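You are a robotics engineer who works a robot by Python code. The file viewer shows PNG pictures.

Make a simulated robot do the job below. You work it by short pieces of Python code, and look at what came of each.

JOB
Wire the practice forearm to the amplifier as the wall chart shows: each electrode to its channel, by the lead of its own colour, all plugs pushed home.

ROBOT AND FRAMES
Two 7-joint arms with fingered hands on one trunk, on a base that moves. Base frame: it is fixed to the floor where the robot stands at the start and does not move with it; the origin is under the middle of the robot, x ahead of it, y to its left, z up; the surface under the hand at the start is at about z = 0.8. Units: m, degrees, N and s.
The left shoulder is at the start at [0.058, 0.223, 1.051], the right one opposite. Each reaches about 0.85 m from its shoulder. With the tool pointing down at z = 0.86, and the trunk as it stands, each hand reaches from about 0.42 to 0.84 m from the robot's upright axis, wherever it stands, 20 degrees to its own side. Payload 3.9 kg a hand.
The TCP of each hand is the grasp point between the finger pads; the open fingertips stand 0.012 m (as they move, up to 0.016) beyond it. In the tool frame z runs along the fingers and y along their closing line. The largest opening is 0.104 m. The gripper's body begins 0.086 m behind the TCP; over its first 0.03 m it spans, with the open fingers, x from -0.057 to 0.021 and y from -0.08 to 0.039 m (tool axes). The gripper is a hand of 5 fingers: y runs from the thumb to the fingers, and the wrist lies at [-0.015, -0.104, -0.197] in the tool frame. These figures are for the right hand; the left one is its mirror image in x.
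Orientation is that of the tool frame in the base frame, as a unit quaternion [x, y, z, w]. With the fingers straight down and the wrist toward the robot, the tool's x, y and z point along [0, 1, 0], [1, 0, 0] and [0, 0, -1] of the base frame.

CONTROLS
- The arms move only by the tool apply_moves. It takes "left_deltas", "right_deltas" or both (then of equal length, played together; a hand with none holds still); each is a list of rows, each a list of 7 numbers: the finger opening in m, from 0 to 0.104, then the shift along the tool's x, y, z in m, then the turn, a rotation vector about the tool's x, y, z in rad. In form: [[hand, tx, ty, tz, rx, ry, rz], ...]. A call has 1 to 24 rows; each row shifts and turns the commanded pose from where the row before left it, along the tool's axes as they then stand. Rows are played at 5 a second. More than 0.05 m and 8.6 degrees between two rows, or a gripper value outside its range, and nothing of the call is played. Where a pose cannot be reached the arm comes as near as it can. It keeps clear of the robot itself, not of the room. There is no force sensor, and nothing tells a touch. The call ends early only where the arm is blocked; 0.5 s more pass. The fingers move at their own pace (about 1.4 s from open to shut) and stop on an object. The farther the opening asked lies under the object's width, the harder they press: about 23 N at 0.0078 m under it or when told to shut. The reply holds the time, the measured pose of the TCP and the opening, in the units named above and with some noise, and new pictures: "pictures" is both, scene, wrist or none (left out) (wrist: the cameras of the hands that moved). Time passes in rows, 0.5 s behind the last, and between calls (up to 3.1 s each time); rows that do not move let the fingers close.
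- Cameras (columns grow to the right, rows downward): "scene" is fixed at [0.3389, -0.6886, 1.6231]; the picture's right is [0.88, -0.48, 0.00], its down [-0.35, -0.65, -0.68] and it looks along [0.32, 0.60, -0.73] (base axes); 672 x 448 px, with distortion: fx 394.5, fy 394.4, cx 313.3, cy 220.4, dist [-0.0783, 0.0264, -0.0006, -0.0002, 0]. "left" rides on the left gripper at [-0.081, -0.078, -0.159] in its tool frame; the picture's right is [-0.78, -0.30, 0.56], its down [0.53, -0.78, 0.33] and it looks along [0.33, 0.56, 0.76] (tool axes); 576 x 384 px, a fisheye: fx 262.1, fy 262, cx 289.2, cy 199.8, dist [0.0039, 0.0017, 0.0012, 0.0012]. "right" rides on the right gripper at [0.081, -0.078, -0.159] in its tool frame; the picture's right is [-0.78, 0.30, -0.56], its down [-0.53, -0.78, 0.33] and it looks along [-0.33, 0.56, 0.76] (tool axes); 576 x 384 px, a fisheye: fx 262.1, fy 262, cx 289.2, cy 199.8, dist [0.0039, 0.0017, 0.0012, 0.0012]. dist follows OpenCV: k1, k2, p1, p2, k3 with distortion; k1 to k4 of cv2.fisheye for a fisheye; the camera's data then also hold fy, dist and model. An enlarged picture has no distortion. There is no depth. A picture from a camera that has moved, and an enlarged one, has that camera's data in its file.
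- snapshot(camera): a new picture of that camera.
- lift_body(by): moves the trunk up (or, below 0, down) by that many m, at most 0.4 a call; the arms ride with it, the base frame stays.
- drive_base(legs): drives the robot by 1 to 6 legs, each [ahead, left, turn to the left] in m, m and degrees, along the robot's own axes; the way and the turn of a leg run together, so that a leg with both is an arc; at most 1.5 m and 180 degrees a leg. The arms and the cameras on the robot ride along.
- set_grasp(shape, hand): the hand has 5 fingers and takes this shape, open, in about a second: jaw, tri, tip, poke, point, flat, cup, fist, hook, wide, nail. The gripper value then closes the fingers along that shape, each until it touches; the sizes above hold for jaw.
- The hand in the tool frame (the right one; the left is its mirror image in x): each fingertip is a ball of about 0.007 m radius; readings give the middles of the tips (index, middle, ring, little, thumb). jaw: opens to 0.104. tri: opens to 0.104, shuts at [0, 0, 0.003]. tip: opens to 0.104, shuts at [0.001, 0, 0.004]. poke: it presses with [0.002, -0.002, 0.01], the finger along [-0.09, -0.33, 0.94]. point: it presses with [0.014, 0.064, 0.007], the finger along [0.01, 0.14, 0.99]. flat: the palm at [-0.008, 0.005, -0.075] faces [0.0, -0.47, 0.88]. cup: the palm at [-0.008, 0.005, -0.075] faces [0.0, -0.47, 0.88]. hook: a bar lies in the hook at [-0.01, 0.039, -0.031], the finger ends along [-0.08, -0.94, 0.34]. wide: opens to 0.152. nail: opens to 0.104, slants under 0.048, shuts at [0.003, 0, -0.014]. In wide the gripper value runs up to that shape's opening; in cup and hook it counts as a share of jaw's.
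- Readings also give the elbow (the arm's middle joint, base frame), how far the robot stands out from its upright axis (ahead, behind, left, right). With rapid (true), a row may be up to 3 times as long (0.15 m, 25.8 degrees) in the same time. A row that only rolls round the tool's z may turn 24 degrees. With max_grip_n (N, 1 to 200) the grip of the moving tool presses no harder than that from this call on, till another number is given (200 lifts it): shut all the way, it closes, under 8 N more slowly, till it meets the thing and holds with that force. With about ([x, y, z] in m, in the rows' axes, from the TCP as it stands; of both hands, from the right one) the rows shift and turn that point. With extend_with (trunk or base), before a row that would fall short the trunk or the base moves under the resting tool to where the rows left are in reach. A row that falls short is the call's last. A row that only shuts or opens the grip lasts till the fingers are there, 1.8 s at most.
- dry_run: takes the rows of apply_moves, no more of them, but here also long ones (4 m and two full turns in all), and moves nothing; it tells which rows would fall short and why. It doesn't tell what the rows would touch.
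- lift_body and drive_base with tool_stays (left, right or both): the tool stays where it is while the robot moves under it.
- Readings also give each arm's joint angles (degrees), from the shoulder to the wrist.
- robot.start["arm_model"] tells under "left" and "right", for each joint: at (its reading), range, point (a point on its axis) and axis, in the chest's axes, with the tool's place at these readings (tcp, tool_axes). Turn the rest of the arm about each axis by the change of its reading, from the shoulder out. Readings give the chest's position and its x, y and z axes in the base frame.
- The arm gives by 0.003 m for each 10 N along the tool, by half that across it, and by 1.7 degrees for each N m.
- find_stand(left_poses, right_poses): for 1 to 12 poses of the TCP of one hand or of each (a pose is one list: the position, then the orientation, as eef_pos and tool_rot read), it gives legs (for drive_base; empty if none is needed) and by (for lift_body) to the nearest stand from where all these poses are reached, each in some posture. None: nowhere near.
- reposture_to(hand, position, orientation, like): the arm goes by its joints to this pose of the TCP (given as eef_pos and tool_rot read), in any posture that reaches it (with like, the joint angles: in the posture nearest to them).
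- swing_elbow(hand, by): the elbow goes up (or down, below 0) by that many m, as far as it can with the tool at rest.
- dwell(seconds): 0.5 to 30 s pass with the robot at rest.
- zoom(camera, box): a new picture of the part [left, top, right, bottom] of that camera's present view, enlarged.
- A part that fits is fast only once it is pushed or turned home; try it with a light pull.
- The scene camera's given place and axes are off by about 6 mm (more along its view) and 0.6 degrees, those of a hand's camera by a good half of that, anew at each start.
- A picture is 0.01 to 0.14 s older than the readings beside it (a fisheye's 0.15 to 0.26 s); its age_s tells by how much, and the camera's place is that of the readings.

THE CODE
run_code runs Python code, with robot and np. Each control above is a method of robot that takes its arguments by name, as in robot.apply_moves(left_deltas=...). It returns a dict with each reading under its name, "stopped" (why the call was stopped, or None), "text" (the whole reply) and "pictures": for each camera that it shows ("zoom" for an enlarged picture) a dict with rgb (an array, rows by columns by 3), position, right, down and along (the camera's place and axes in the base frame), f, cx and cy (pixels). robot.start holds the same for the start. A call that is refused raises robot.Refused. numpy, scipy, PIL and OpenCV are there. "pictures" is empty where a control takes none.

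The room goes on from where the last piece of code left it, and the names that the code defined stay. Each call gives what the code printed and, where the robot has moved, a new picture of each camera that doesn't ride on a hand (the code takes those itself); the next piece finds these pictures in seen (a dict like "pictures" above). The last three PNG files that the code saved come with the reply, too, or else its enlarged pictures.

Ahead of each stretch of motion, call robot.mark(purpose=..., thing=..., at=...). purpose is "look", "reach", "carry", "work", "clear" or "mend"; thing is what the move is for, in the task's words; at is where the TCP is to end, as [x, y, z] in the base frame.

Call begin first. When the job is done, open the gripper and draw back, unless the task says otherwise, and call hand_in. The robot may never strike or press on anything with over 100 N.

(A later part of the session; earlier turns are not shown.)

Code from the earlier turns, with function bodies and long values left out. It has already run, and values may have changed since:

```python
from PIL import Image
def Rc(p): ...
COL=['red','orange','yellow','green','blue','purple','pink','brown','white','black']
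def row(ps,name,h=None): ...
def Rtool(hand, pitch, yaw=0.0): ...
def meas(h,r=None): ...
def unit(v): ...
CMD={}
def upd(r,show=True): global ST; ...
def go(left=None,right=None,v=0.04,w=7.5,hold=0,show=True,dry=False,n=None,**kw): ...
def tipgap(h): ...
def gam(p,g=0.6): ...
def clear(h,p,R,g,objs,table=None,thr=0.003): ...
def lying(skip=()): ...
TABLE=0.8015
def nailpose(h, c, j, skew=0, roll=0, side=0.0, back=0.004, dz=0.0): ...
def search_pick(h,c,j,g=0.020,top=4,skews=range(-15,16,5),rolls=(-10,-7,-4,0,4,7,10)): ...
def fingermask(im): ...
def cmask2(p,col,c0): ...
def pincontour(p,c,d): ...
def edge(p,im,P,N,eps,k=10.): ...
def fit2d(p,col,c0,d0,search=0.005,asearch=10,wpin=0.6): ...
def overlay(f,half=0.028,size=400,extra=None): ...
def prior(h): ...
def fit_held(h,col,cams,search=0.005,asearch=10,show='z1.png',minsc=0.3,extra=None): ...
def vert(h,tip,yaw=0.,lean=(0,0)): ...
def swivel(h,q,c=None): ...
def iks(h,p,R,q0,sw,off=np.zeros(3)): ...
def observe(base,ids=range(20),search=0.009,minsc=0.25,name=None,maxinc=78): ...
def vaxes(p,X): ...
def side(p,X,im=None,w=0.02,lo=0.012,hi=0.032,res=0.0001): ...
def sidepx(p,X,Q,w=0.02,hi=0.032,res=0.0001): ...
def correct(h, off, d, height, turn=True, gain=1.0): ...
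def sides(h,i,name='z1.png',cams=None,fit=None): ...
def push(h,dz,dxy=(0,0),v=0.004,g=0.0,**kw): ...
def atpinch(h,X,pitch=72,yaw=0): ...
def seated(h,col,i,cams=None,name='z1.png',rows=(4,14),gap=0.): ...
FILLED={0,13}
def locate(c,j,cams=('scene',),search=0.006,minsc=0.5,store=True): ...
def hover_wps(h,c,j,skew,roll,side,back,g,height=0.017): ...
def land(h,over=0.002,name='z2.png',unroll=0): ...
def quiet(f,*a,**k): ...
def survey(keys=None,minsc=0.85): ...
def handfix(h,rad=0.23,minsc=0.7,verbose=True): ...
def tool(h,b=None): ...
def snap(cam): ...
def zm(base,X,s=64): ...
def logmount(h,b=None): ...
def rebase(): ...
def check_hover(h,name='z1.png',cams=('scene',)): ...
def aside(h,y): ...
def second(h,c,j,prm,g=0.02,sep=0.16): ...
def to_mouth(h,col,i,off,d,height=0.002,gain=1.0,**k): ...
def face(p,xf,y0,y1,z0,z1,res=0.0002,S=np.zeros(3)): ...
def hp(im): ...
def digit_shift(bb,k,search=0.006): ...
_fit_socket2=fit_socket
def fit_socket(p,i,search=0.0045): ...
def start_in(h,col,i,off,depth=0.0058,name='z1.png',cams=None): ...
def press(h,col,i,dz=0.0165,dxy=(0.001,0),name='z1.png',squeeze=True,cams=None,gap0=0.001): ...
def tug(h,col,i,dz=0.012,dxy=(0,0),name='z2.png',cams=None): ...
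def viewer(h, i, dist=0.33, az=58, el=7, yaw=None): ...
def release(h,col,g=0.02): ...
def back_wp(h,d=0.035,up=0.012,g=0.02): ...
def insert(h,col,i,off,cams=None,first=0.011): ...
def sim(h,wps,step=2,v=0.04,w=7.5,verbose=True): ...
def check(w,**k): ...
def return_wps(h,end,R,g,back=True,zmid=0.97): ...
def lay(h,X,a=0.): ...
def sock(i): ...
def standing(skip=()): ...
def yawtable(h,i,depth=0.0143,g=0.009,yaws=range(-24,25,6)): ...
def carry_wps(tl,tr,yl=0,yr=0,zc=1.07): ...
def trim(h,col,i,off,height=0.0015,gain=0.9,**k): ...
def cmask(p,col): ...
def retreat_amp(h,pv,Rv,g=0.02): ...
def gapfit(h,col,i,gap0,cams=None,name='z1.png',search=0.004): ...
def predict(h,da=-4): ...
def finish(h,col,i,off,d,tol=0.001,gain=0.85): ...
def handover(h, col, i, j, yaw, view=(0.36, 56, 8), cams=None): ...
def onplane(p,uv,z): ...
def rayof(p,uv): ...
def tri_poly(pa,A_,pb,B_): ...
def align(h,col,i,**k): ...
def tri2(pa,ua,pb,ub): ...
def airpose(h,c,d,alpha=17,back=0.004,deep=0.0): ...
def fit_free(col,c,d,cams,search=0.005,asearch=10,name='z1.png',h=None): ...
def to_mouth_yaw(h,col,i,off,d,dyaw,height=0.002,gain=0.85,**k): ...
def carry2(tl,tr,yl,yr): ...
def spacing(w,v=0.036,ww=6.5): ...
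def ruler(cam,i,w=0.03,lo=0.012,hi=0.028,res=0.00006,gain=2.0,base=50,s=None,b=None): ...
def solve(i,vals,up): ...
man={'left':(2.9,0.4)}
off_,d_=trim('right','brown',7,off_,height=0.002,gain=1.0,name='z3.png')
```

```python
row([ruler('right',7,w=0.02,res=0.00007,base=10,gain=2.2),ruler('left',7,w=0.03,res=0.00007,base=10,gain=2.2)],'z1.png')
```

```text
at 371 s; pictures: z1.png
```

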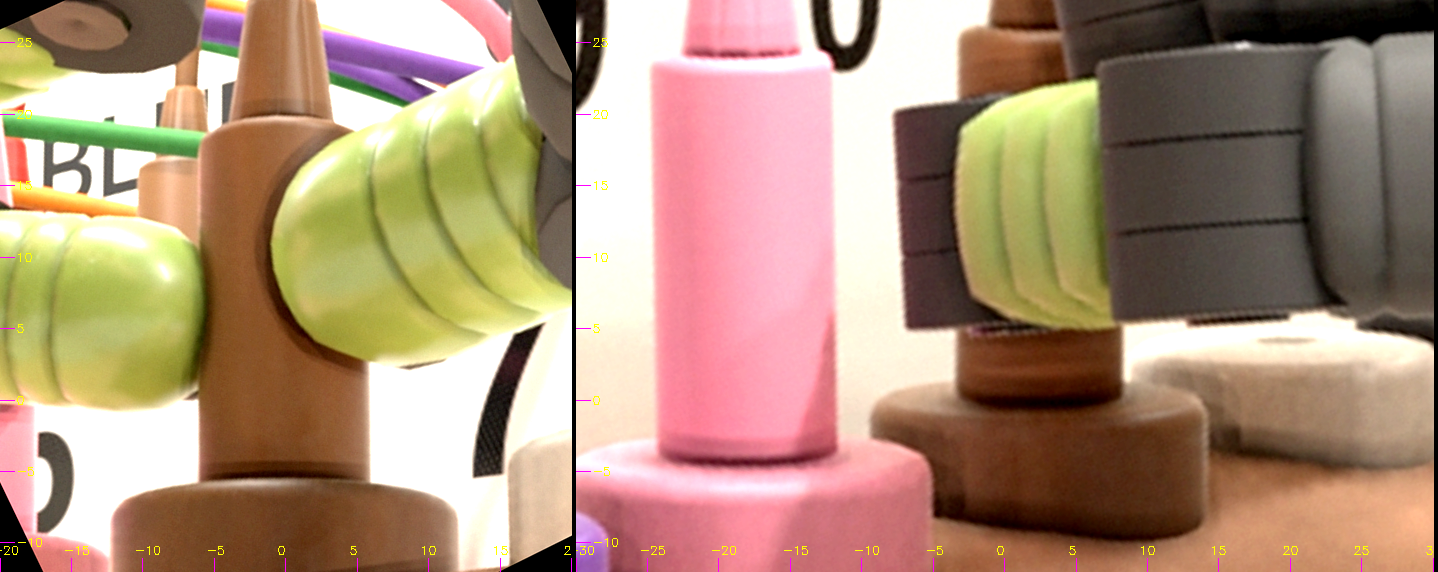

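```python
o=tug('right','brown',7,0.0118,name=None)
row(sides('right',7,None),'z1.png')
search_pick('right','white',1,0.018,top=3)
p,R=hover_wps('right','white',1,0,9,0.002,0.0045,0.018)
print(clear('right',*nailpose('right','white',1,0,9,0.002,0.0045),0.018,lying([('white',1)]),TABLE,0.002))
w=dict(right=return_wps('right',p,R,0.018,back=True),left=return_wps('left',np.array([0.46,-0.085,0.90]),Rtool('left',-21,0),0.022,back=False))
oL=sim('left',w['left']); oR=sim('right',w['right']); spacing(w)
```

```text
gap mm [(2.4, 0.4), (0.3, 0.41)] top leans toward x,y [ 1.5 -2.7] lag [-0.  -0.6  0.1]
cost,skew,roll,side,back,target mm,others mm [2.2144, 15.0, 10.0, 0.002, 0.005, 2.7029, 0.7356]
cost,skew,roll,side,back,target mm,others mm [2.2232, 0.0, 10.0, 0.002, 0.005, 2.9666, -0.0232]
cost,skew,roll,side,back,target mm,others mm [2.3207, 0.0, 10.0, 0.002, 0.003, 2.9666, -0.0207]
[('idist', ('white', 0), 'body', np.float64(-0.4)), ('imid', ('white', 0), 'body', np.float64(-0.8)), ('tprox', 'table', np.float64(-0.1))]
left end q [106.  18. -94.  96. 125. -56. -15.] j6 max -29 j5 30..125 j7 -15..0 max err mm 0.0 lowest elbow [0.46 0.31 1.09] max step 9
right end q [ 65.  78. -66. 109. 131. -80. -62.] j6 max -21 j5 92..134 j7 -118..-49 max err mm 0.0 lowest elbow [ 0.29 -0.49  0.94] max step 13
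[[-0.05, 0.18, 0.05], [-0.04, 0.18, 0.04], [-0.03, 0.18, 0.02], [-0.02, 0.18, 0.01], [-0.01, 0.18, 0.0], [0.01, 0.19, 0.0], [0.04, 0.19, 0.02], [0.06, 0.2, 0.05], [0.07, 0.19, 0.07], [0.06, 0.18, 0.09]]
at 372 s; pictures: scene, z1.png
```

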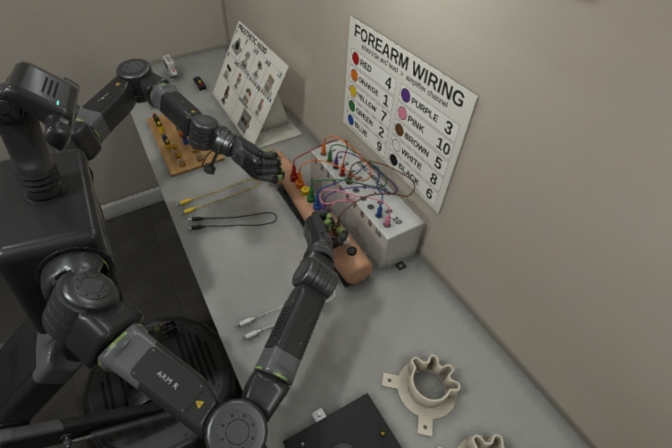

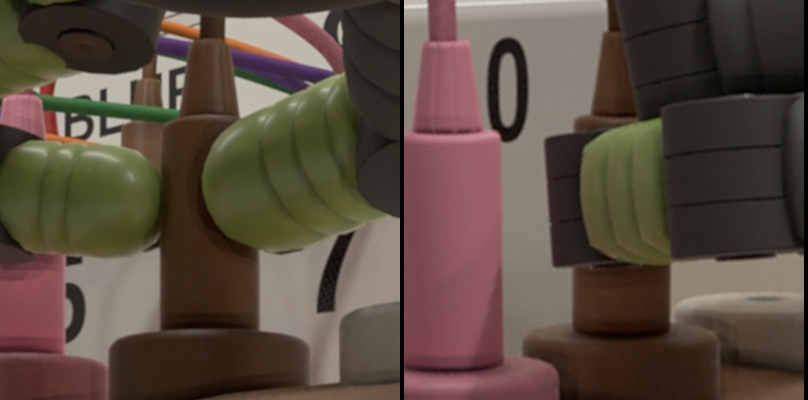

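```python
p,R=hover_wps('right','white',1,0,9,0.002,0.0045,0.018)
w=dict(right=return_wps('right',p,R,0.018,back=True),left=return_wps('left',np.array([0.46,-0.085,0.90]),Rtool('left',-21,0),0.022,back=False))
release('right','brown',0.019); FILLED.add(7)
robot.mark(purpose='reach',thing='white lead, right plug',at=list(p-[0,0,0.017]))
go(**w,w=7)
check_hover('right')
```

```text
left p [ 0.4588 -0.0827  0.9008] gap 0.0218 elbow z 1.10 q [110  18 -97  97 129 -54 -16] | err mm [-1.2  2.3  0.8] deg [ 0.1 -0.1 -0.1]
right p [ 0.4047 -0.2646  0.8129] gap 0.0186 elbow z 1.01 q [ 67  78 -68 110 131 -79 -62] | err mm [-0.3  1.5 -1.2] deg [ 0.2 -0.1  0.1]
  right white 1 [ 0.4045 -0.2671] ang 0.2 score 0.97
  scene white 1 [ 0.4035 -0.2664] ang 0.4 score 1.07
right to go mm [  1.4  -1.1 -16.7] tipgap 0.0193
at 380 s; pictures: scene, z1.png
```

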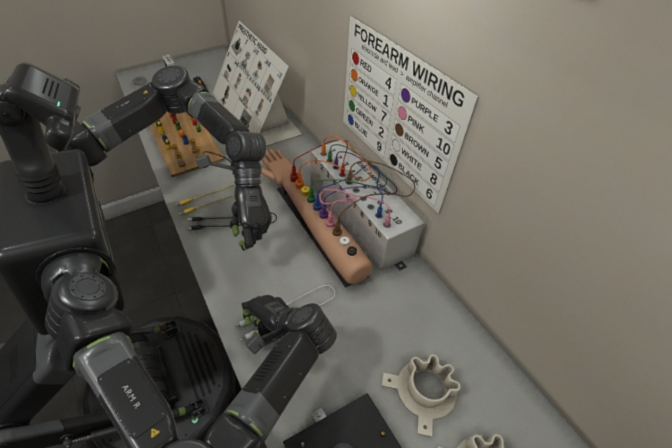

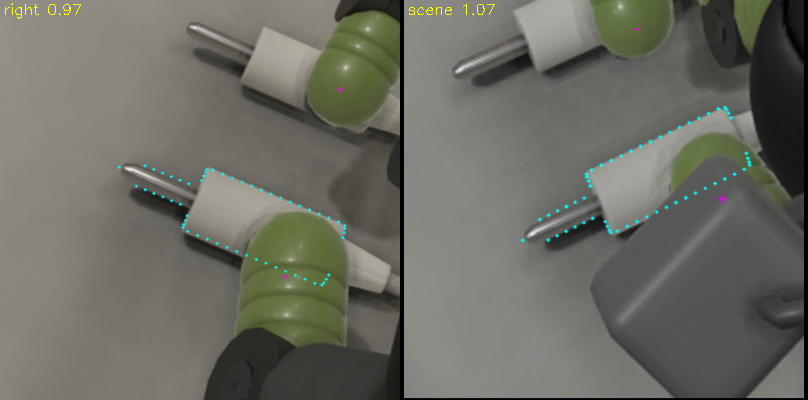

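```python
fs=land('right',over=0.0027)
locate('white',0,('scene','left','right'))
p,R=hover_wps('left','white',0,0,0,0,0.004,0.022); p0,R0_=CMD['left']
w={'right':aside('right',p[1]-0.16),'left':[(p0+(p-p0)*0.1,R,0.022,0.006),(p+[0.004,0.012,0.03],R,0.022),(p,R,0.022,0.02)]}
sim('left',w['left']); sim('right',w['right']);
```

```text
landed lag mm [0.5 0.4 1.2]
right grip 0.0 reads 0.0074 tips 0.0077 [0.0041, 0.0089, -0.0142] [0.0033, -0.013, -0.0162] t 382.8
tipgap 0.0075
right centre [ 7.7 -0.6 -8.8] alpha 21.9 skew -3.4 miss mm [0.1, 0.4, 0.3] scores [0.97, 0.97, 0.95]
  scene white 0 [ 0.4034 -0.23  ] ang 0.6 score 0.94
  left white 0 [ 0.4033 -0.234 ] ang 1.5 score 0.85
  right white 0 [ 0.4037 -0.2304] ang -0.2 score 0.77
left end q [ 103.   -8. -105.   83.  121.  -39.   -7.] j6 max -39 j5 121..129 j7 -16..-7 max err mm 0.0 lowest elbow [0.47 0.17 1.07] max step 6
right end q [  79.   75.  -60.   89.  123. -107.  -79.] j6 max -86 j5 123..134 j7 -79..-62 max err mm 0.0 lowest elbow [ 0.22 -0.53  1.02] max step 8
at 384 s; pictures: scene, z2.png
```

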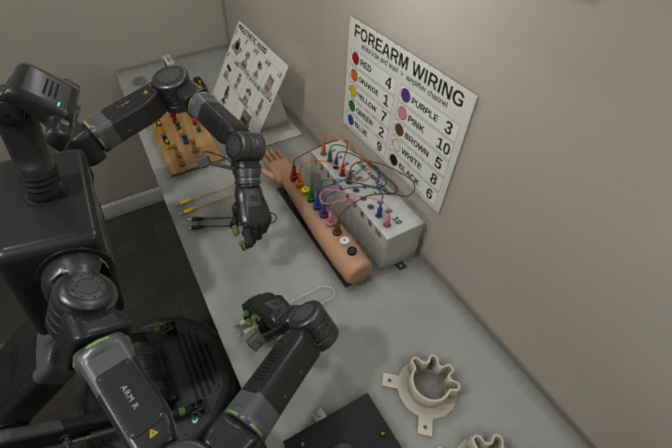

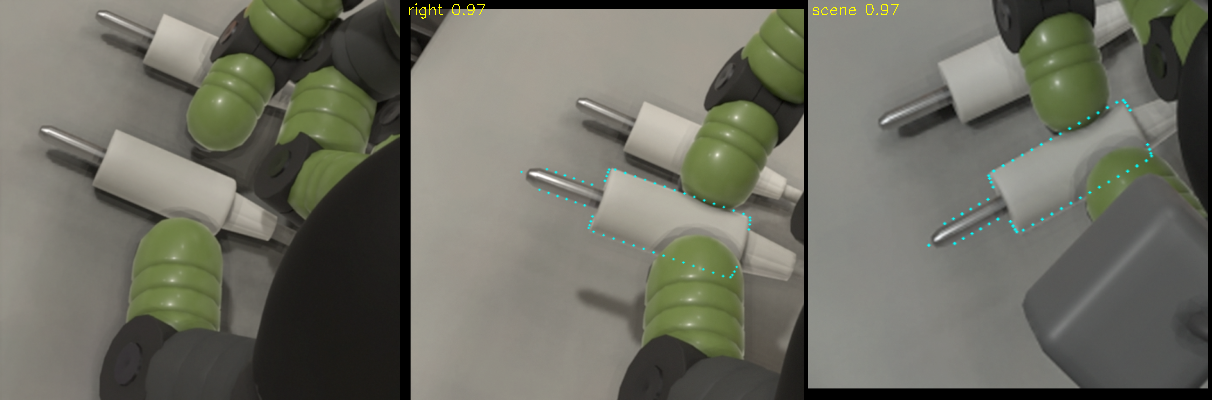

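```python
second('left','white',0,(0,0,0,0.004),g=0.022,sep=0.16)
```

```text
left p [ 0.4049 -0.2307  0.8122] gap 0.0218 elbow z 1.03 q [ 95  -6 -96  84 108 -47  -2] | err mm [0.5 0.8 0.2] deg [ 0.3 -0.2 -0.2]
right p [ 0.4658 -0.3911  0.8849] gap 0.0056 elbow z 1.03 q [  80   75  -60   90  124 -107  -78] | err mm [-0.5  0.4 -0.1] deg [-0.   0.4 -0.1]
  left white 0 [ 0.4025 -0.2317] ang -0.5 score 1.05
  scene white 0 [ 0.4035 -0.2285] ang -0.2 score 1.06
left to go mm [ -0.8  -0.5 -18.4] tipgap 0.0225
at 387 s; pictures: scene, z1.png
```

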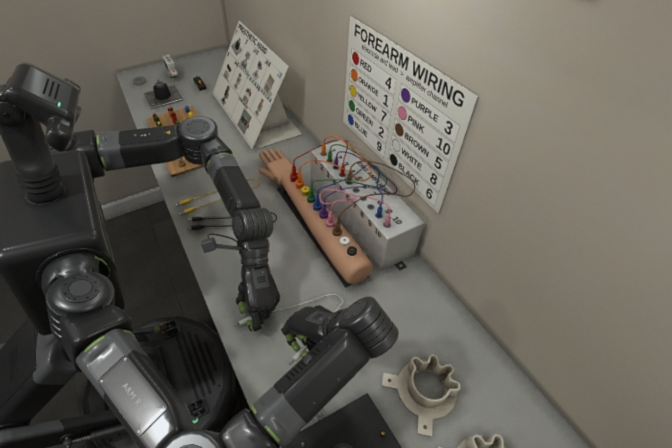

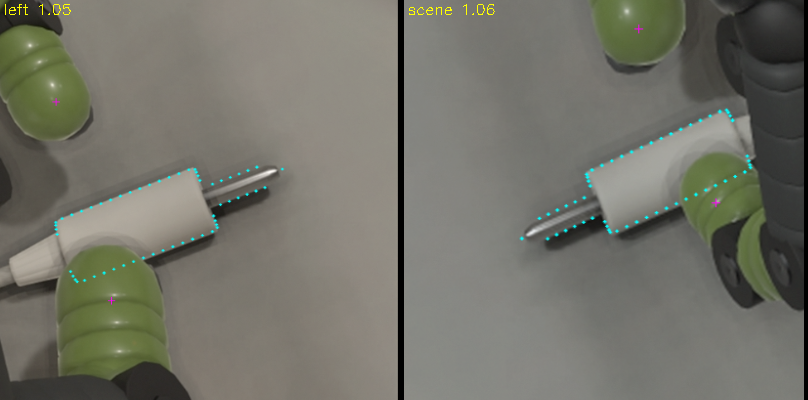

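```python
fs=land('left',over=0.002)
predict('left'); predict('right',-6)
yawtable('left',17); yawtable('right',8)
zs=zm(snap('scene'),np.array([0.77,-0.13,0.95]),90); Image.fromarray(gam(zs,0.7)).save('z1.png')
```

```text
landed lag mm [-0.4  0.9  1.5]
left grip 0.0 reads 0.0099 tips 0.0104 [-0.0026, 0.0099, -0.0124] [-0.0036, -0.0146, -0.0154] t 388.9
tipgap 0.0087
left centre [ -4.7  -1.8 -12.4] alpha 21.7 skew -4.3 miss mm [0.2, 2.4, 2.0] scores [1.0, 0.89, 0.89]
left 17 {-24: 4.4, -18: 1.4, -12: -1.5, -6: -4.3, 0: -6.5, 6: -8.8, 12: -10.7, 18: -11.0, 24: -7.9}
right 8 {-24: -8.8, -18: -9.4, -12: -8.7, -6: -6.0, 0: -3.9, 6: -1.4, 12: 1.4, 18: 4.2, 24: 7.1}
at 390 s; pictures: scene, z2.png, z1.png
```

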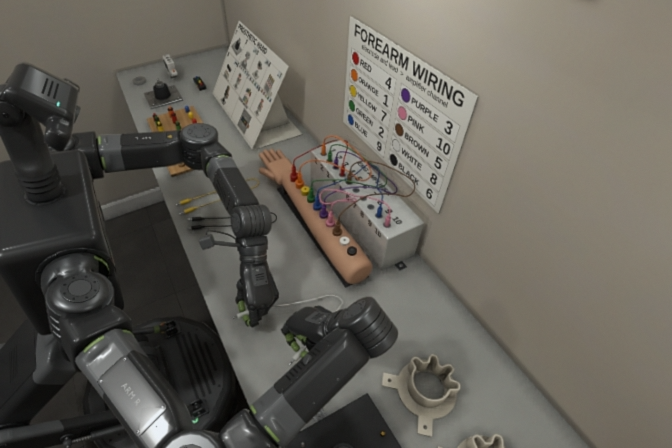

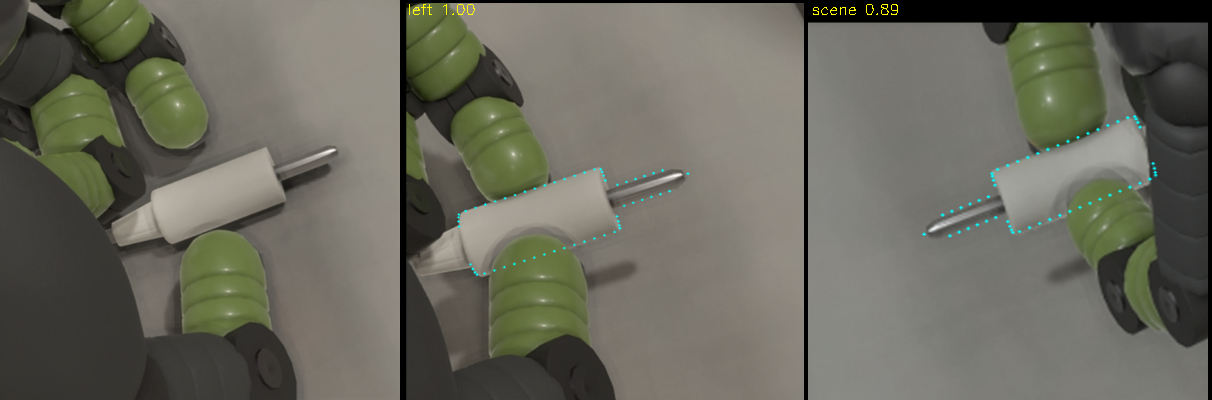

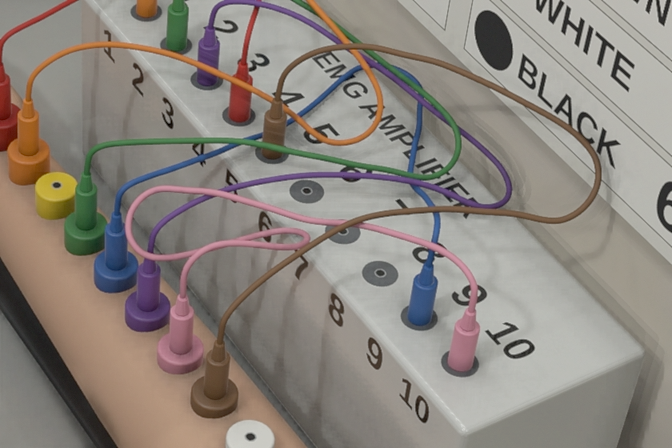

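```python
w=carry2(sock(17)+[0,0,0.075],np.array([0.665,-0.315,0.967]),-20,10)
for h in w: print(h,[np.round(x[0],3) for x in w[h]])
oL=sim('left',w['left']);oR=sim('right',w['right']); spacing(w)
assert oL[:,10].min()>0.945 and oR[:,10].min()>0.91 and oL[:,5].max()<-15 and oR[:,5].max()<-15
robot.mark(purpose='carry',thing='white lead, plug to channel 8',at=list(w['left'][-1][0]))
go(**w,v=0.034,w=6)
fs=fit_held('left','white',['right'],show='z3.png')
X=np.array([0.775,-0.15,0.965])
bs=snap('scene'); bl=snap('left'); br=snap('right')
zl=zm(bl,X,200); zr=zm(br,X,170); zs=zm(bs,X,80)
row([gam(zl,0.7),gam(zr,0.7)],'z1.png'); row([gam(zs,0.7)],'z2.png')
```

```text
left [array([ 0.424, -0.229,  0.892]), array([ 0.5  , -0.2  ,  1.025]), array([ 0.615, -0.166,  1.075]), array([ 0.795, -0.16 ,  1.033])]
right [array([ 0.486, -0.388,  0.955]), array([ 0.5  , -0.356,  1.025]), array([ 0.615, -0.319,  1.075]), array([ 0.676, -0.313,  0.999])]
left end q [ 99.   6. -79.  61.  95. -21. -86.] j6 max -18 j5 65..100 j7 -86..7 max err mm 0.0 lowest elbow [0.47 0.18 1.04] max step 25
right end q [  64.   77.  -47.  100.  139.  -35. -133.] j6 max -35 j5 121..139 j7 -133..-68 max err mm 0.0 lowest elbow [ 0.22 -0.53  1.01] max step 17
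[[-0.06, 0.16, -0.06], [-0.05, 0.16, -0.04], [-0.03, 0.16, -0.01], [-0.0, 0.16, 0.01], [0.02, 0.17, 0.02], [0.04, 0.17, 0.02], [0.05, 0.16, 0.01], [0.06, 0.16, -0.0], [0.08, 0.15, 0.0], [0.12, 0.15, 0.03]]
left p [ 0.7933 -0.1593  1.0358] gap 0.0072 elbow z 1.07 q [103   6 -85  63 100 -17 -85] | err mm [-2.1  0.8  2.8] deg [ 0.1 -0.1 -0.1]
right p [ 0.6738 -0.3119  0.9987] gap 0.0053 elbow z 1.02 q [  68   78  -51  101  142  -35 -134] | err mm [-2.1  0.9 -0.6] deg [-0.   0.1  0.2]
left centre [ -5.4  -2.  -13.6] alpha 17.3 skew -5.8 miss mm [0.1, 0.6] scores [0.95, 0.83]
at 395 s; pictures: scene, z3.png, z1.png, z2.png
```

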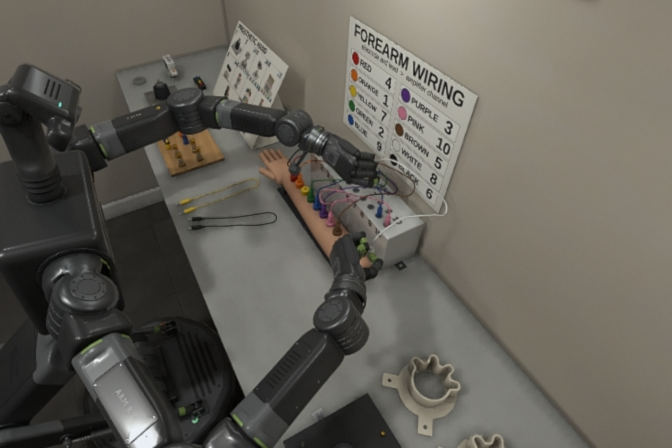

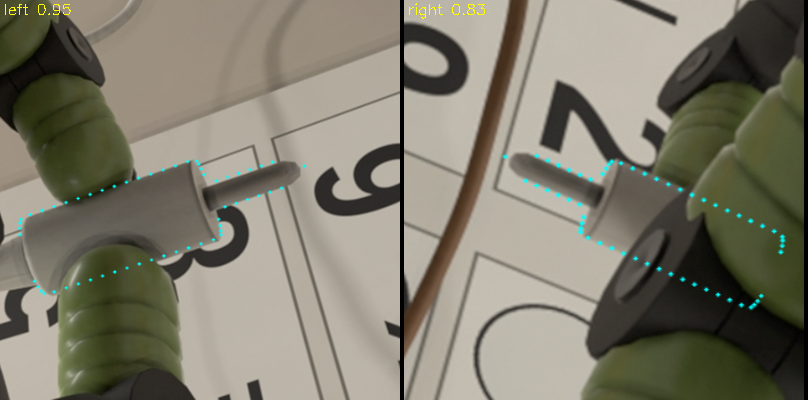

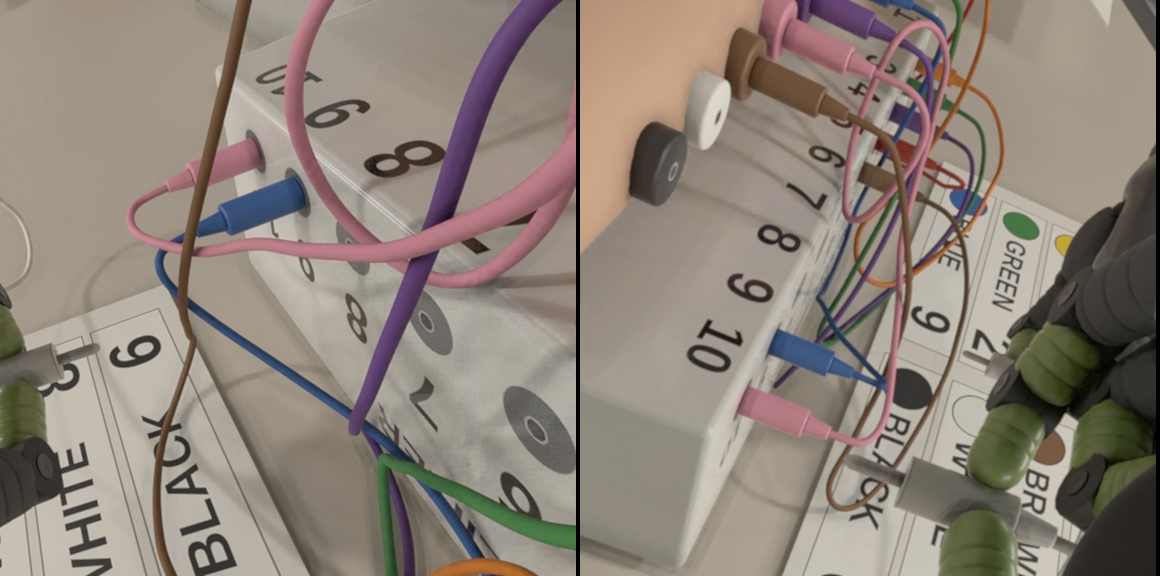

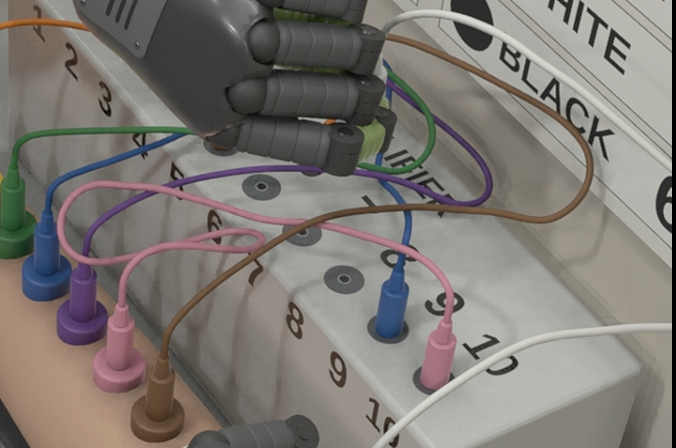

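```python
PS=dict(brown=[(200,293),(250,257),(300,228),(345,212),(390,208),(450,208),(500,216)],pink=[(150,188),(200,203),(250,216),(300,222),(350,233),(400,250),(435,275)],purple=[(130,203),(180,182),(240,171),(300,169),(360,175),(410,190)],blue=[(402,250),(408,225),(400,200),(385,182)])
PR=dict(brown=[(850,115),(885,140),(902,190),(910,260),(905,320),(885,380),(855,430),(830,480)],pink=[(925,25),(945,50),(938,110),(915,190),(900,260),(895,340),(890,400),(875,438)],purple=[(900,35),(925,65),(930,120),(915,190),(880,250),(840,315),(800,365)],blue=[(860,372),(885,384),(860,355),(835,320),(820,295)])
PL=dict(brown=[(243,0),(225,90),(205,180),(188,260),(183,305),(192,340)],pink=[(576,140),(520,200),(450,235),(380,253),(310,250),(250,245),(200,250),(160,245),(133,220)],purple=[(545,0),(495,60),(460,160),(425,260),(390,350),(357,430)],blue=[(190,232),(163,255),(170,288),(210,320),(280,365),(350,415)])
for k in PS:
    a=tri_poly(zs,PS[k],zl,PL[k]); b=tri_poly(zs,PS[k],zr,[(u-580,v) for u,v in PR[k]]); print(k); print(np.round(np.c_[a[:,:3]*1e3,a[:,3],b[:,:3]*1e3,b[:,3]]).astype(int))
yawtable('left',17,yaws=(-24,-21,-18))
for yw in (-20,):
    p,R=vert('left',sock(17)-[0,0,0.0143],yw)
    for nm,t in dict(cam=[-0.081,-0.078,-0.159],wrist=[0.015,-0.104,-0.197],thenar=[-0.021,-0.06,-0.086],palm=[-0.021,0,-0.1]).items(): print(nm,np.round(p+R@t,3))
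    sim('left',[(p,R,0)],v=0.01)
```

```text
brown
[[ 709 -151  954    0  711 -148  951    0]
 [ 733 -150  964    0  734 -149  963    0]
 [ 756 -153  973    0  756 -152  972    0]
 [ 775 -157  977    0  775 -157  977    0]
 [ 793 -165  978    0  792 -166  979    0]
 [ 816 -177  977    0  816 -177  978    0]
 [ 833 -190  976    0  833 -189  976    0]]
pink
[[ 721  -88  959    0  722  -86  956    0]
 [ 734 -108  960    0  735 -107  959    0]
 [ 746 -130  965    0  748 -127  962    0]
 [ 758 -150  973    0  761 -145  967    0]
 [ 768 -171  980    0  771 -167  975    0]
 [ 782 -188  978    1  780 -191  982    0]
 [ 785 -208  980    0  783 -210  983    0]]
purple
[[ 712  -86  952    0  713  -85  950    0]
 [ 736  -89  956    0  736  -89  956    0]
 [ 763  -96  956    0  762  -97  958    0]
 [ 789 -106  954    0  789 -105  954    0]
 [ 813 -118  950    2  814 -118  949    0]
 [ 833 -131  943    0  832 -132  944    0]]
blue
[[ 784 -187  976    0  784 -187  977    0]
 [ 793 -178  979    0  794 -177  978    0]
 [ 820 -140  950    0  811 -150  963    0]
 [ 821 -126  949    4  824 -124  946    0]]
left 17 {-24: 3.5, -21: 2.0, -18: 0.5}
cam [ 0.656 -0.03   0.906]
wrist [0.662 0.006 1.006]
thenar [ 0.734 -0.074  0.943]
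palm [ 0.701 -0.125  0.954]
left end q [ 91.   6. -83.  61. 101. -12. -96.] j6 max -12 j5 100..101 j7 -96..-87 max err mm 0.0 lowest elbow [0.47 0.24 1.  ] max step 2
at 395 s; pictures: none, as the robot has not moved
```

```python
r=robot.swing_elbow(hand='left',by=-0.05); upd(r,True)
p,R=vert('left',sock(17)+[0,0.003,0.008],-21.5); p0,R0_=CMD['left']
wp=[(p+[0.001,0.006,0.05],R,0),(p+[0.001,0.005,0.02],R,0),(p,R,0,0.008)]
o=sim('left',wp,v=0.011); assert o[:,5].max()<-12 and o[:,10].min()>0.93
go(left=wp,v=0.011,show=True)
print(tipgap('left'))
fit_held('left','white',['right'],show='z2.png')
off_,d_=align('left','white',17)
```

```text
left p [ 0.7938 -0.1582  1.0344] gap 0.0072 elbow z 1.02 q [ 93   4 -68  63  83 -28 -84] | err mm [-1.6  1.9  1.4] deg [ 0.1 -0.1 -0.1]
right p [ 0.6759 -0.3114  0.9988] gap 0.0053 elbow z 1.02 q [  68   78  -51  101  142  -35 -134] | err mm [ 0.   1.4 -0.5] deg [-0.1  0.2  0.1]
left end q [ 84.   4. -66.  61.  89. -24. -98.] j6 max -24 j5 87..89 j7 -98..-91 max err mm 0.0 lowest elbow [0.46 0.23 0.97] max step 6
left p [ 0.796  -0.1565  0.9677] gap 0.0064 elbow z 0.98 q [ 84   4 -66  62  87 -24 -96] | err mm [-0.1  1.4  1.3] deg [-0.   0.1 -0. ]
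right p [ 0.6758 -0.3114  0.9987] gap 0.0053 elbow z 1.02 q [  68   78  -51  101  142  -35 -134] | err mm [-0.1  1.4 -0.6] deg [-0.1  0.2  0.1]
0.00753575050232989
left centre [ -5.8  -2.  -11.6] alpha 15.5 skew -3.8 miss mm [0.1, 0.5] scores [0.71, 0.66]
  left: tip right of hole -3.00 mm, up 9.2 mm; socket shift [ 1.6 -0.2]
  right: tip right of hole -4.00 mm, up 10.2 mm; socket shift [ 2.7 -0.8]
left tip-hole mm [-0.59  5.04  9.52] lean deg [-4.3 -1.5] miss [0.5, 0.5] model tip [0.4 2.  8.9]
at 399 s; pictures: scene, z2.png, z1.png
```

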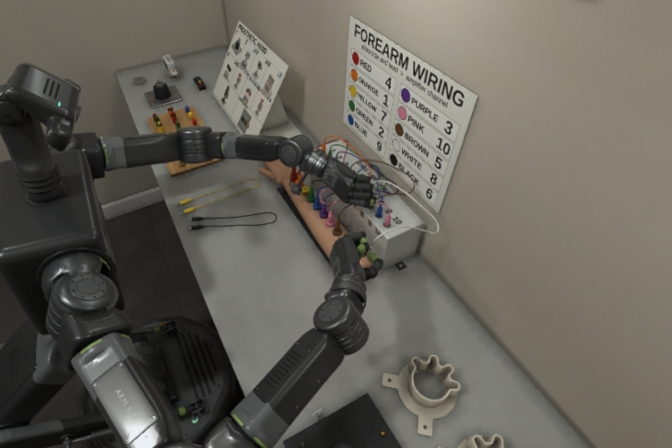

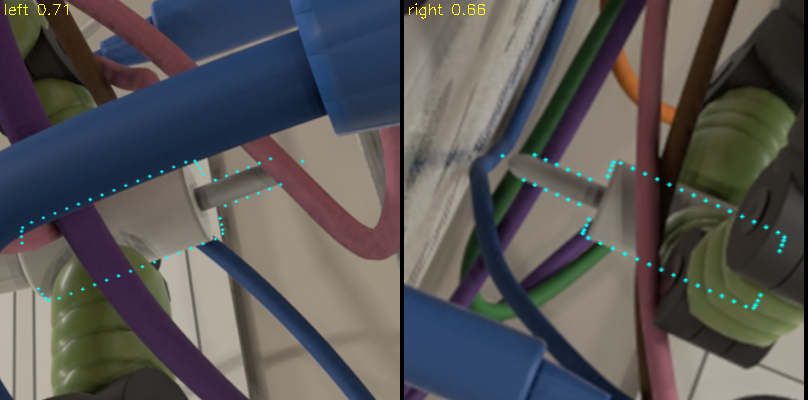

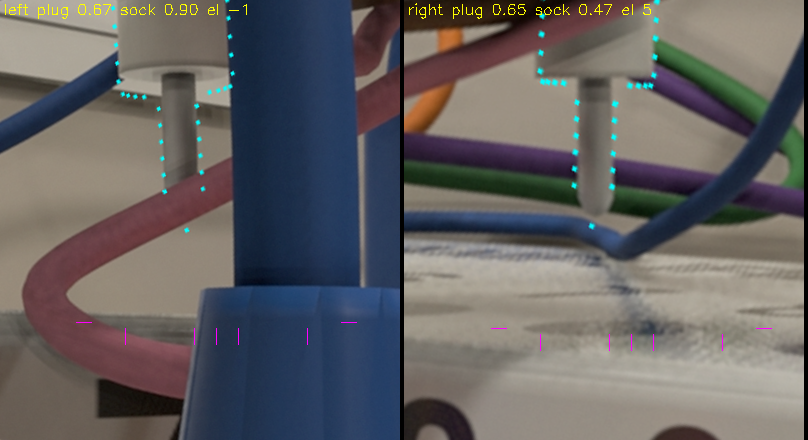

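```python
bl=snap('left'); br=snap('right')
Image.fromarray(ruler('right',17,w=0.04,res=0.00007,base=20,gain=1.7,b=br)).save('z1.png')
Image.fromarray(ruler('left',17,w=0.045,lo=0.025,res=0.00008,base=10,gain=1.7,b=bl)).save('z2.png')
for cam,b in (('left',bl),('right',br)):
    for i in (15,16,17):
        z=zm(b,sock(i)-[0.01,0,0.005],100 if cam=='left' else 60); r=_fit_socket2(z,i,0.0045); print(cam,i,np.round(r[0]*1e3,1),round(float(r[1]),2))
    v,r,u=vaxes(b,sock(17)); print(cam,'r',np.round(r,2),np.round(b['position'],3))
    for i in (16,18,19):
        q=sock(i); o=np.array(b['position']); t=((sock(17)-o)@v)/((q-o)@v); P=o+(q-o)*t; print('  socket',i-9,'at',np.round([(P-sock(17))@r*1e3,(P-sock(17))@u*1e3],1))
```

```text
left 15 [ 2.2 -0.1] 0.95
left 16 [ 1.7 -0.1] 0.81
left 17 [ 1.6 -0.2] 0.9
left r [-0.74 -0.67  0.  ] [ 0.66  -0.02   0.926]
  socket 7 at [-26.5   0.6]
  socket 9 at [20.1 -0.4]
  socket 10 at [35.9 -0.8]
right 15 [-0.3 -0.8] 0.37
right 16 [ 0.9 -0.8] 0.6
right 17 [ 2.3 -0.8] 0.49
right r [ 0.71 -0.7   0.  ] [ 0.524 -0.415  0.961]
  socket 7 at [-22.5   1.9]
  socket 9 at [25.6 -2.2]
  socket 10 at [55.  -4.6]
at 399 s; pictures: z1.png, z2.png
```

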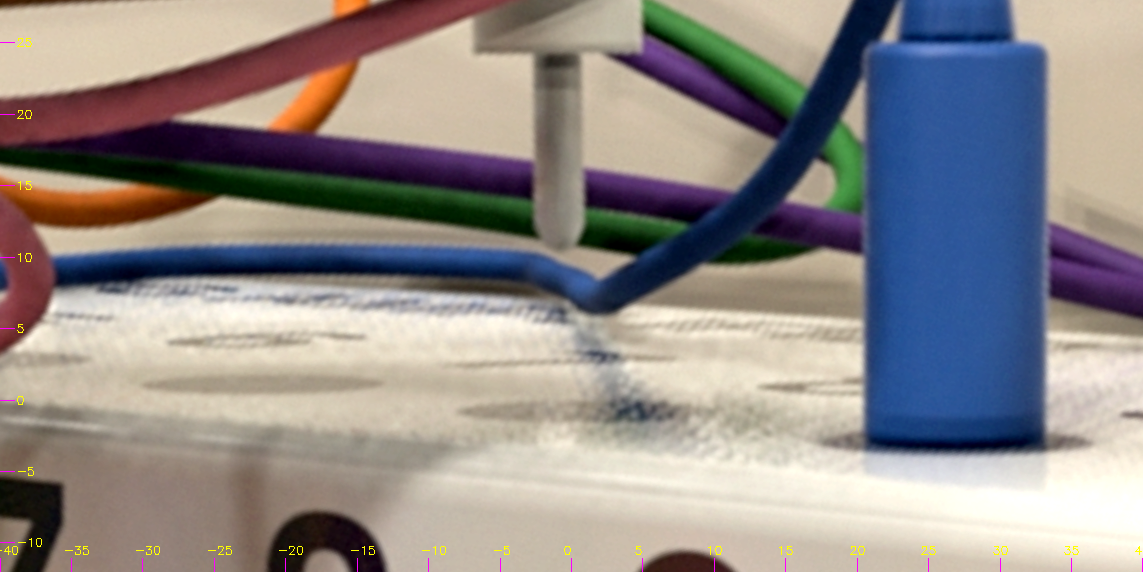

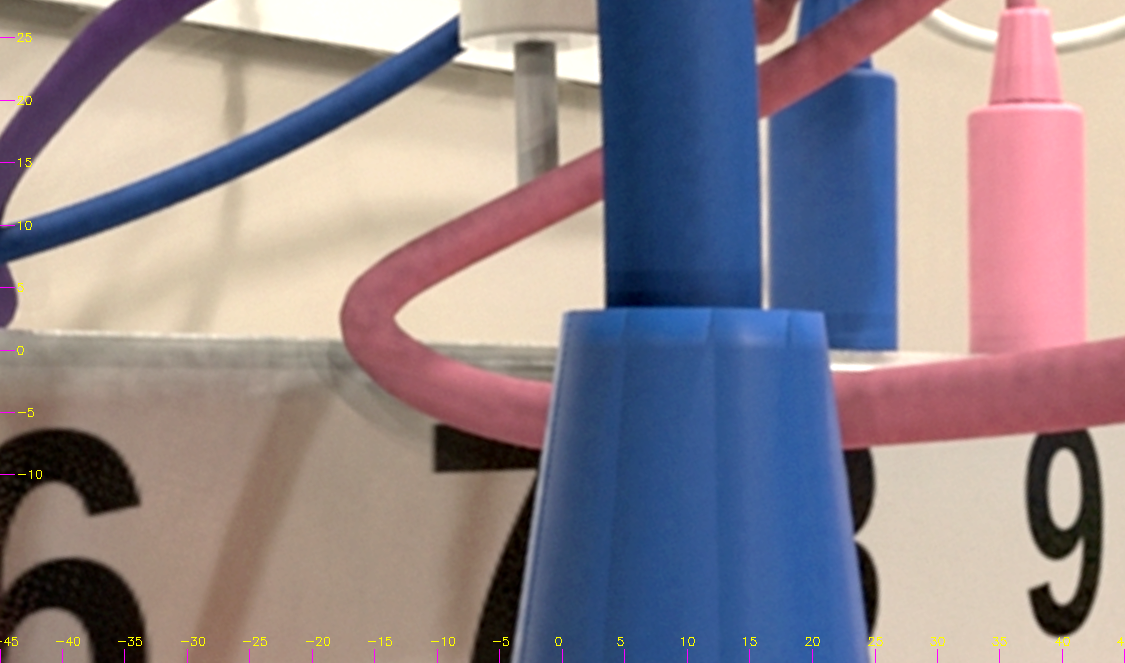

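```python
def pin_mark(b,i,x,zz_):
    v,r,u=vaxes(b,sock(i)); P=sock(i)+r*x/1e3+u*zz_/1e3; return Rc(b).T@(P-np.array(b['position']))
def pin_where(b,i,pc):
    v,r,u=vaxes(b,sock(i)); o=np.array(b['position']); q=Rc(b)@pc; t=((sock(i)-o)@v)/(q@v); P=o+q*t-sock(i); return np.round([P@r*1e3,P@u*1e3],2)
def pred(b,i,js):
    v,r,u=vaxes(b,sock(i)); o=np.array(b['position']); out={}
    for j in js:
        q=sock(j); t=((sock(i)-o)@v)/((q-o)@v); P=o+(q-o)*t-sock(i); out[j-9 if j>9 else COL[j]]=np.round([P@r*1e3,P@u*1e3],1).tolist()
    return out
PC=pin_mark(bl,17,-1.95,11.0)
off_=solve(17,dict(left=-3.7,right=-1.95),11.4); d_=unit([np.radians(0.4),np.radians(-1.5),-1])
p,R=correct('left',off_*[0.95,0.95,1],d_,0.0025,gain=0.8); go(left=[(p,R,0)],v=0.005,w=3,show=False)
bl=snap('left'); br=snap('right')
Image.fromarray(ruler('right',17,w=0.04,res=0.00007,base=20,gain=1.7,b=br)).save('z1.png')
Image.fromarray(ruler('left',17,w=0.06,lo=0.025,res=0.0001,base=10,gain=1.7,b=bl)).save('z2.png')
print('pin in left view',pin_where(bl,17,PC),pred(bl,17,(14,15,16,18,19)),pred(br,17,(16,18)))
for i in (15,16):
    z=zm(bl,sock(i)-[0.01,0,0.005],100); r=_fit_socket2(z,i,0.0045); print(i,np.round(r[0]*1e3,1),round(float(r[1]),2))
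```

```text
off [ 1.29  4.07 11.4 ] [[-0.74, -0.67], [0.71, -0.7]]
pin in left view [1.52 1.89] {5: [-118.5, 6.5], 6: [-64.2, 3.5], 7: [-27.1, 1.5], 9: [20.6, -1.1], 10: [36.8, -2.0]} {7: [-22.5, 1.9], 9: [25.6, -2.1]}
15 [ 3.4 -3.5] 0.96
16 [ 3.4 -3.5] 0.96
at 400 s; pictures: scene, z1.png, z2.png
```

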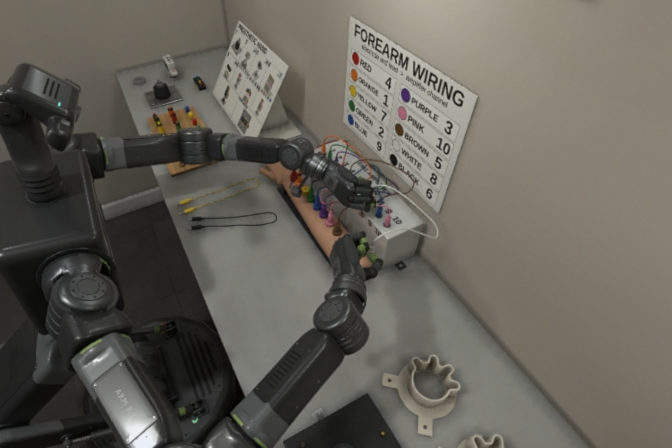

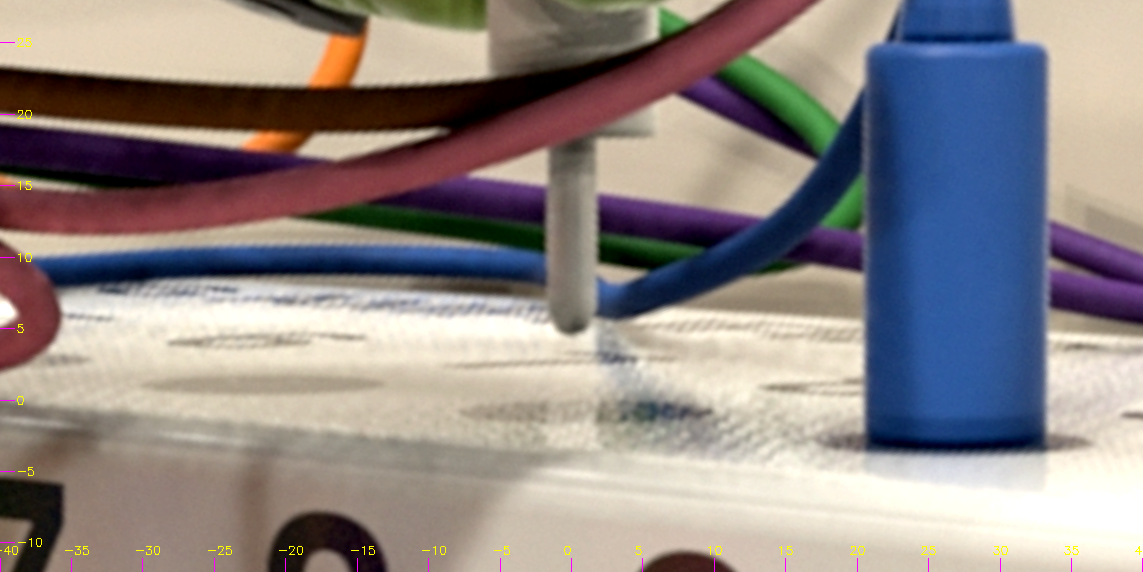

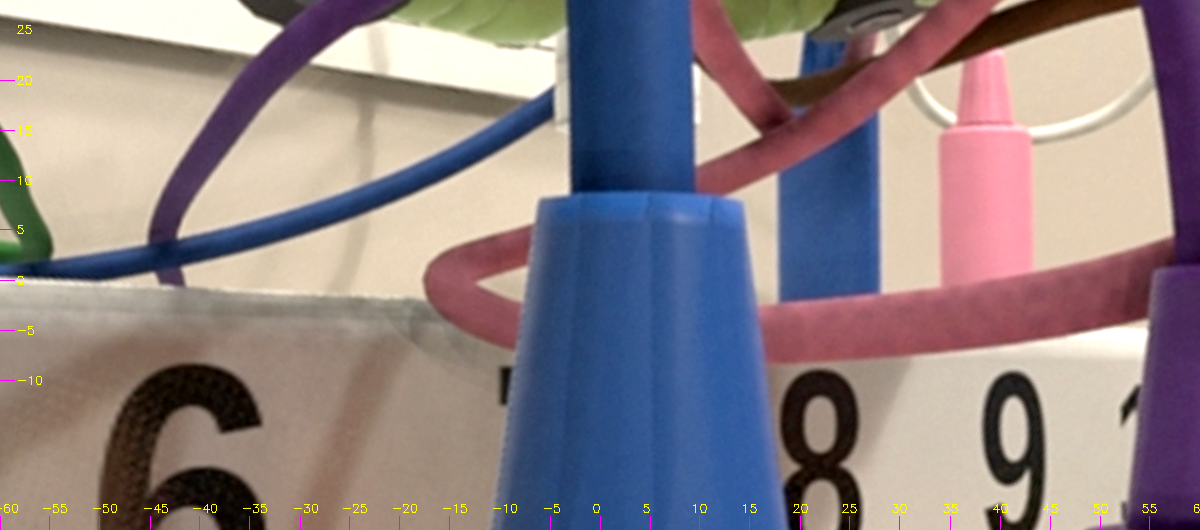

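```python
off_=solve(17,dict(left=-1.1,right=-1.1),5.4)
p,R=CMD['left']; go(left=[(p-[off_[0],off_[1]*0.9,0.002],R,0)],v=0.003,show=False)
def look17():
    global bl,br
    bl=snap('left'); br=snap('right')
    Image.fromarray(ruler('right',17,w=0.04,res=0.00007,base=20,gain=1.7,b=br)).save('z1.png')
    Image.fromarray(ruler('left',17,w=0.06,lo=0.025,res=0.0001,base=10,gain=1.7,b=bl)).save('z2.png')
    print('pin in left view',pin_where(bl,17,PC),pred(bl,17,(18,19)),pred(br,17,(16,18)),'lag',np.round((meas('left')[0]-CMD['left'][0])*1e3,1))
    z=zm(bl,sock(15)-[0.01,0,0.005],100); r=_fit_socket2(z,15,0.0045); print(np.round(r[0]*1e3,1),round(float(r[1]),2))
look17()
```

```text
off [0.02 1.58 5.4 ] [[-0.72, -0.69], [0.71, -0.7]]
pin in left view [ 2.62 -0.1 ] {9: [20.7, -1.4], 10: [36.9, -2.5]} {7: [-22.5, 1.9], 9: [25.6, -2.2]} lag [-0.1  1.1  1.5]
[ 2.4 -1.4] 0.94
at 401 s; pictures: scene, z1.png, z2.png
```

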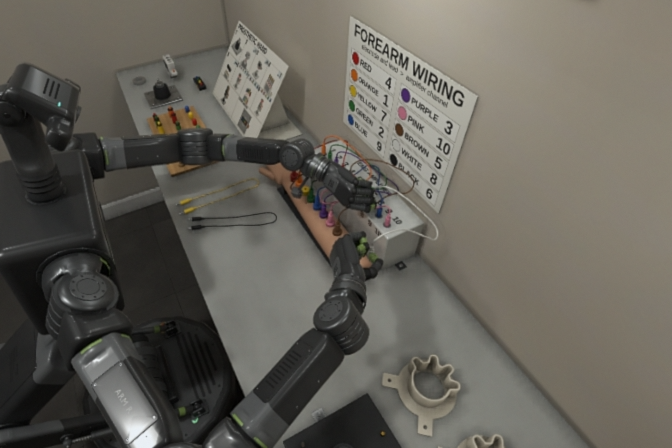

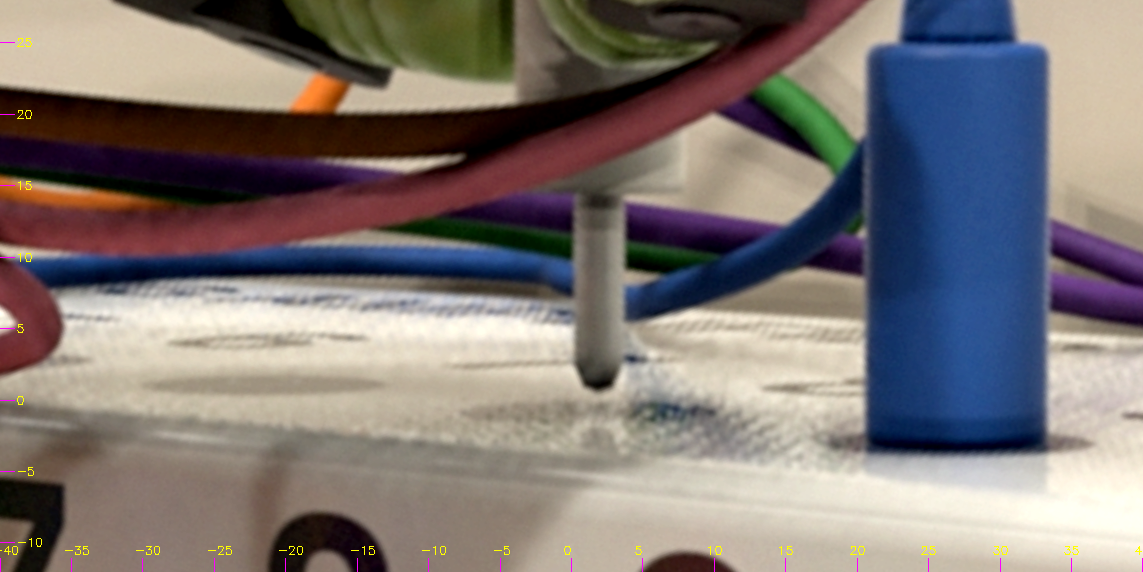

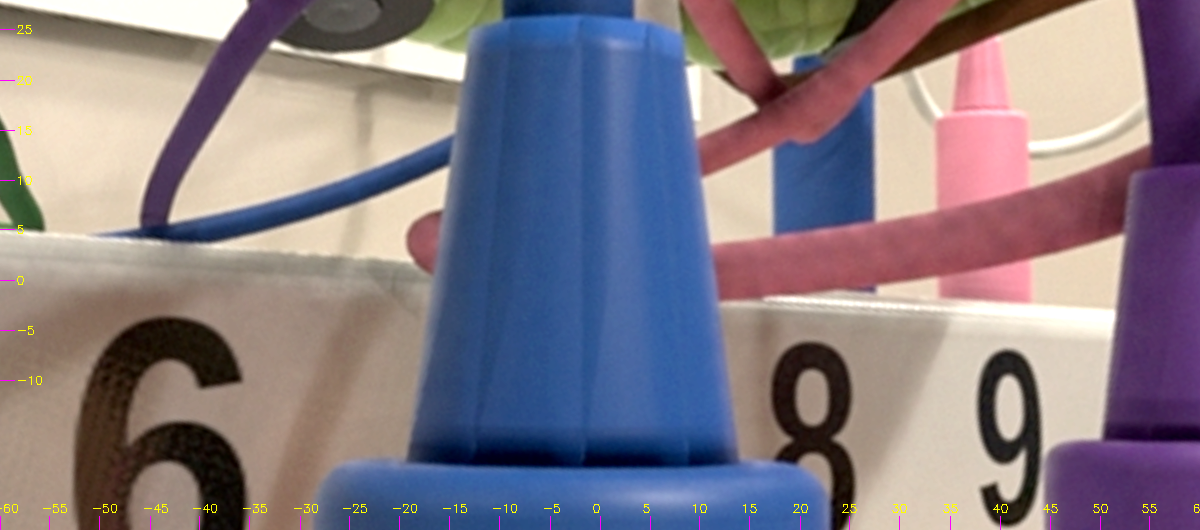

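```python
def start_only(h,col,i,off,depth=0.0058):
    robot.mark(purpose='work',thing=col+' plug into '+('channel %d'%(i-9) if i>=10 else 'the %s electrode'%col),at=list(CMD[h][0]-[0,0,off[2]+0.014]))
    p,R=CMD[h]; q=p-[off[0],off[1],0]; go(**{h:[(q-[0,0,off[2]*0.4],R,0),(q-[0,0,off[2]+depth],R,0)]},v=0.004,show=False); print('lag',np.round((meas(h)[0]-CMD[h][0])*1e3,1),tipgap(h))
start_only('left','white',17,np.array([0.0,-0.0009,0.0016]))
Image.fromarray(ruler('right',17,w=0.04,res=0.00007,base=20,gain=1.7)).save('z1.png')
```

```text
lag [-0.7  0.9  1.7] 0.007540100732368431
at 402 s; pictures: scene, z1.png
```

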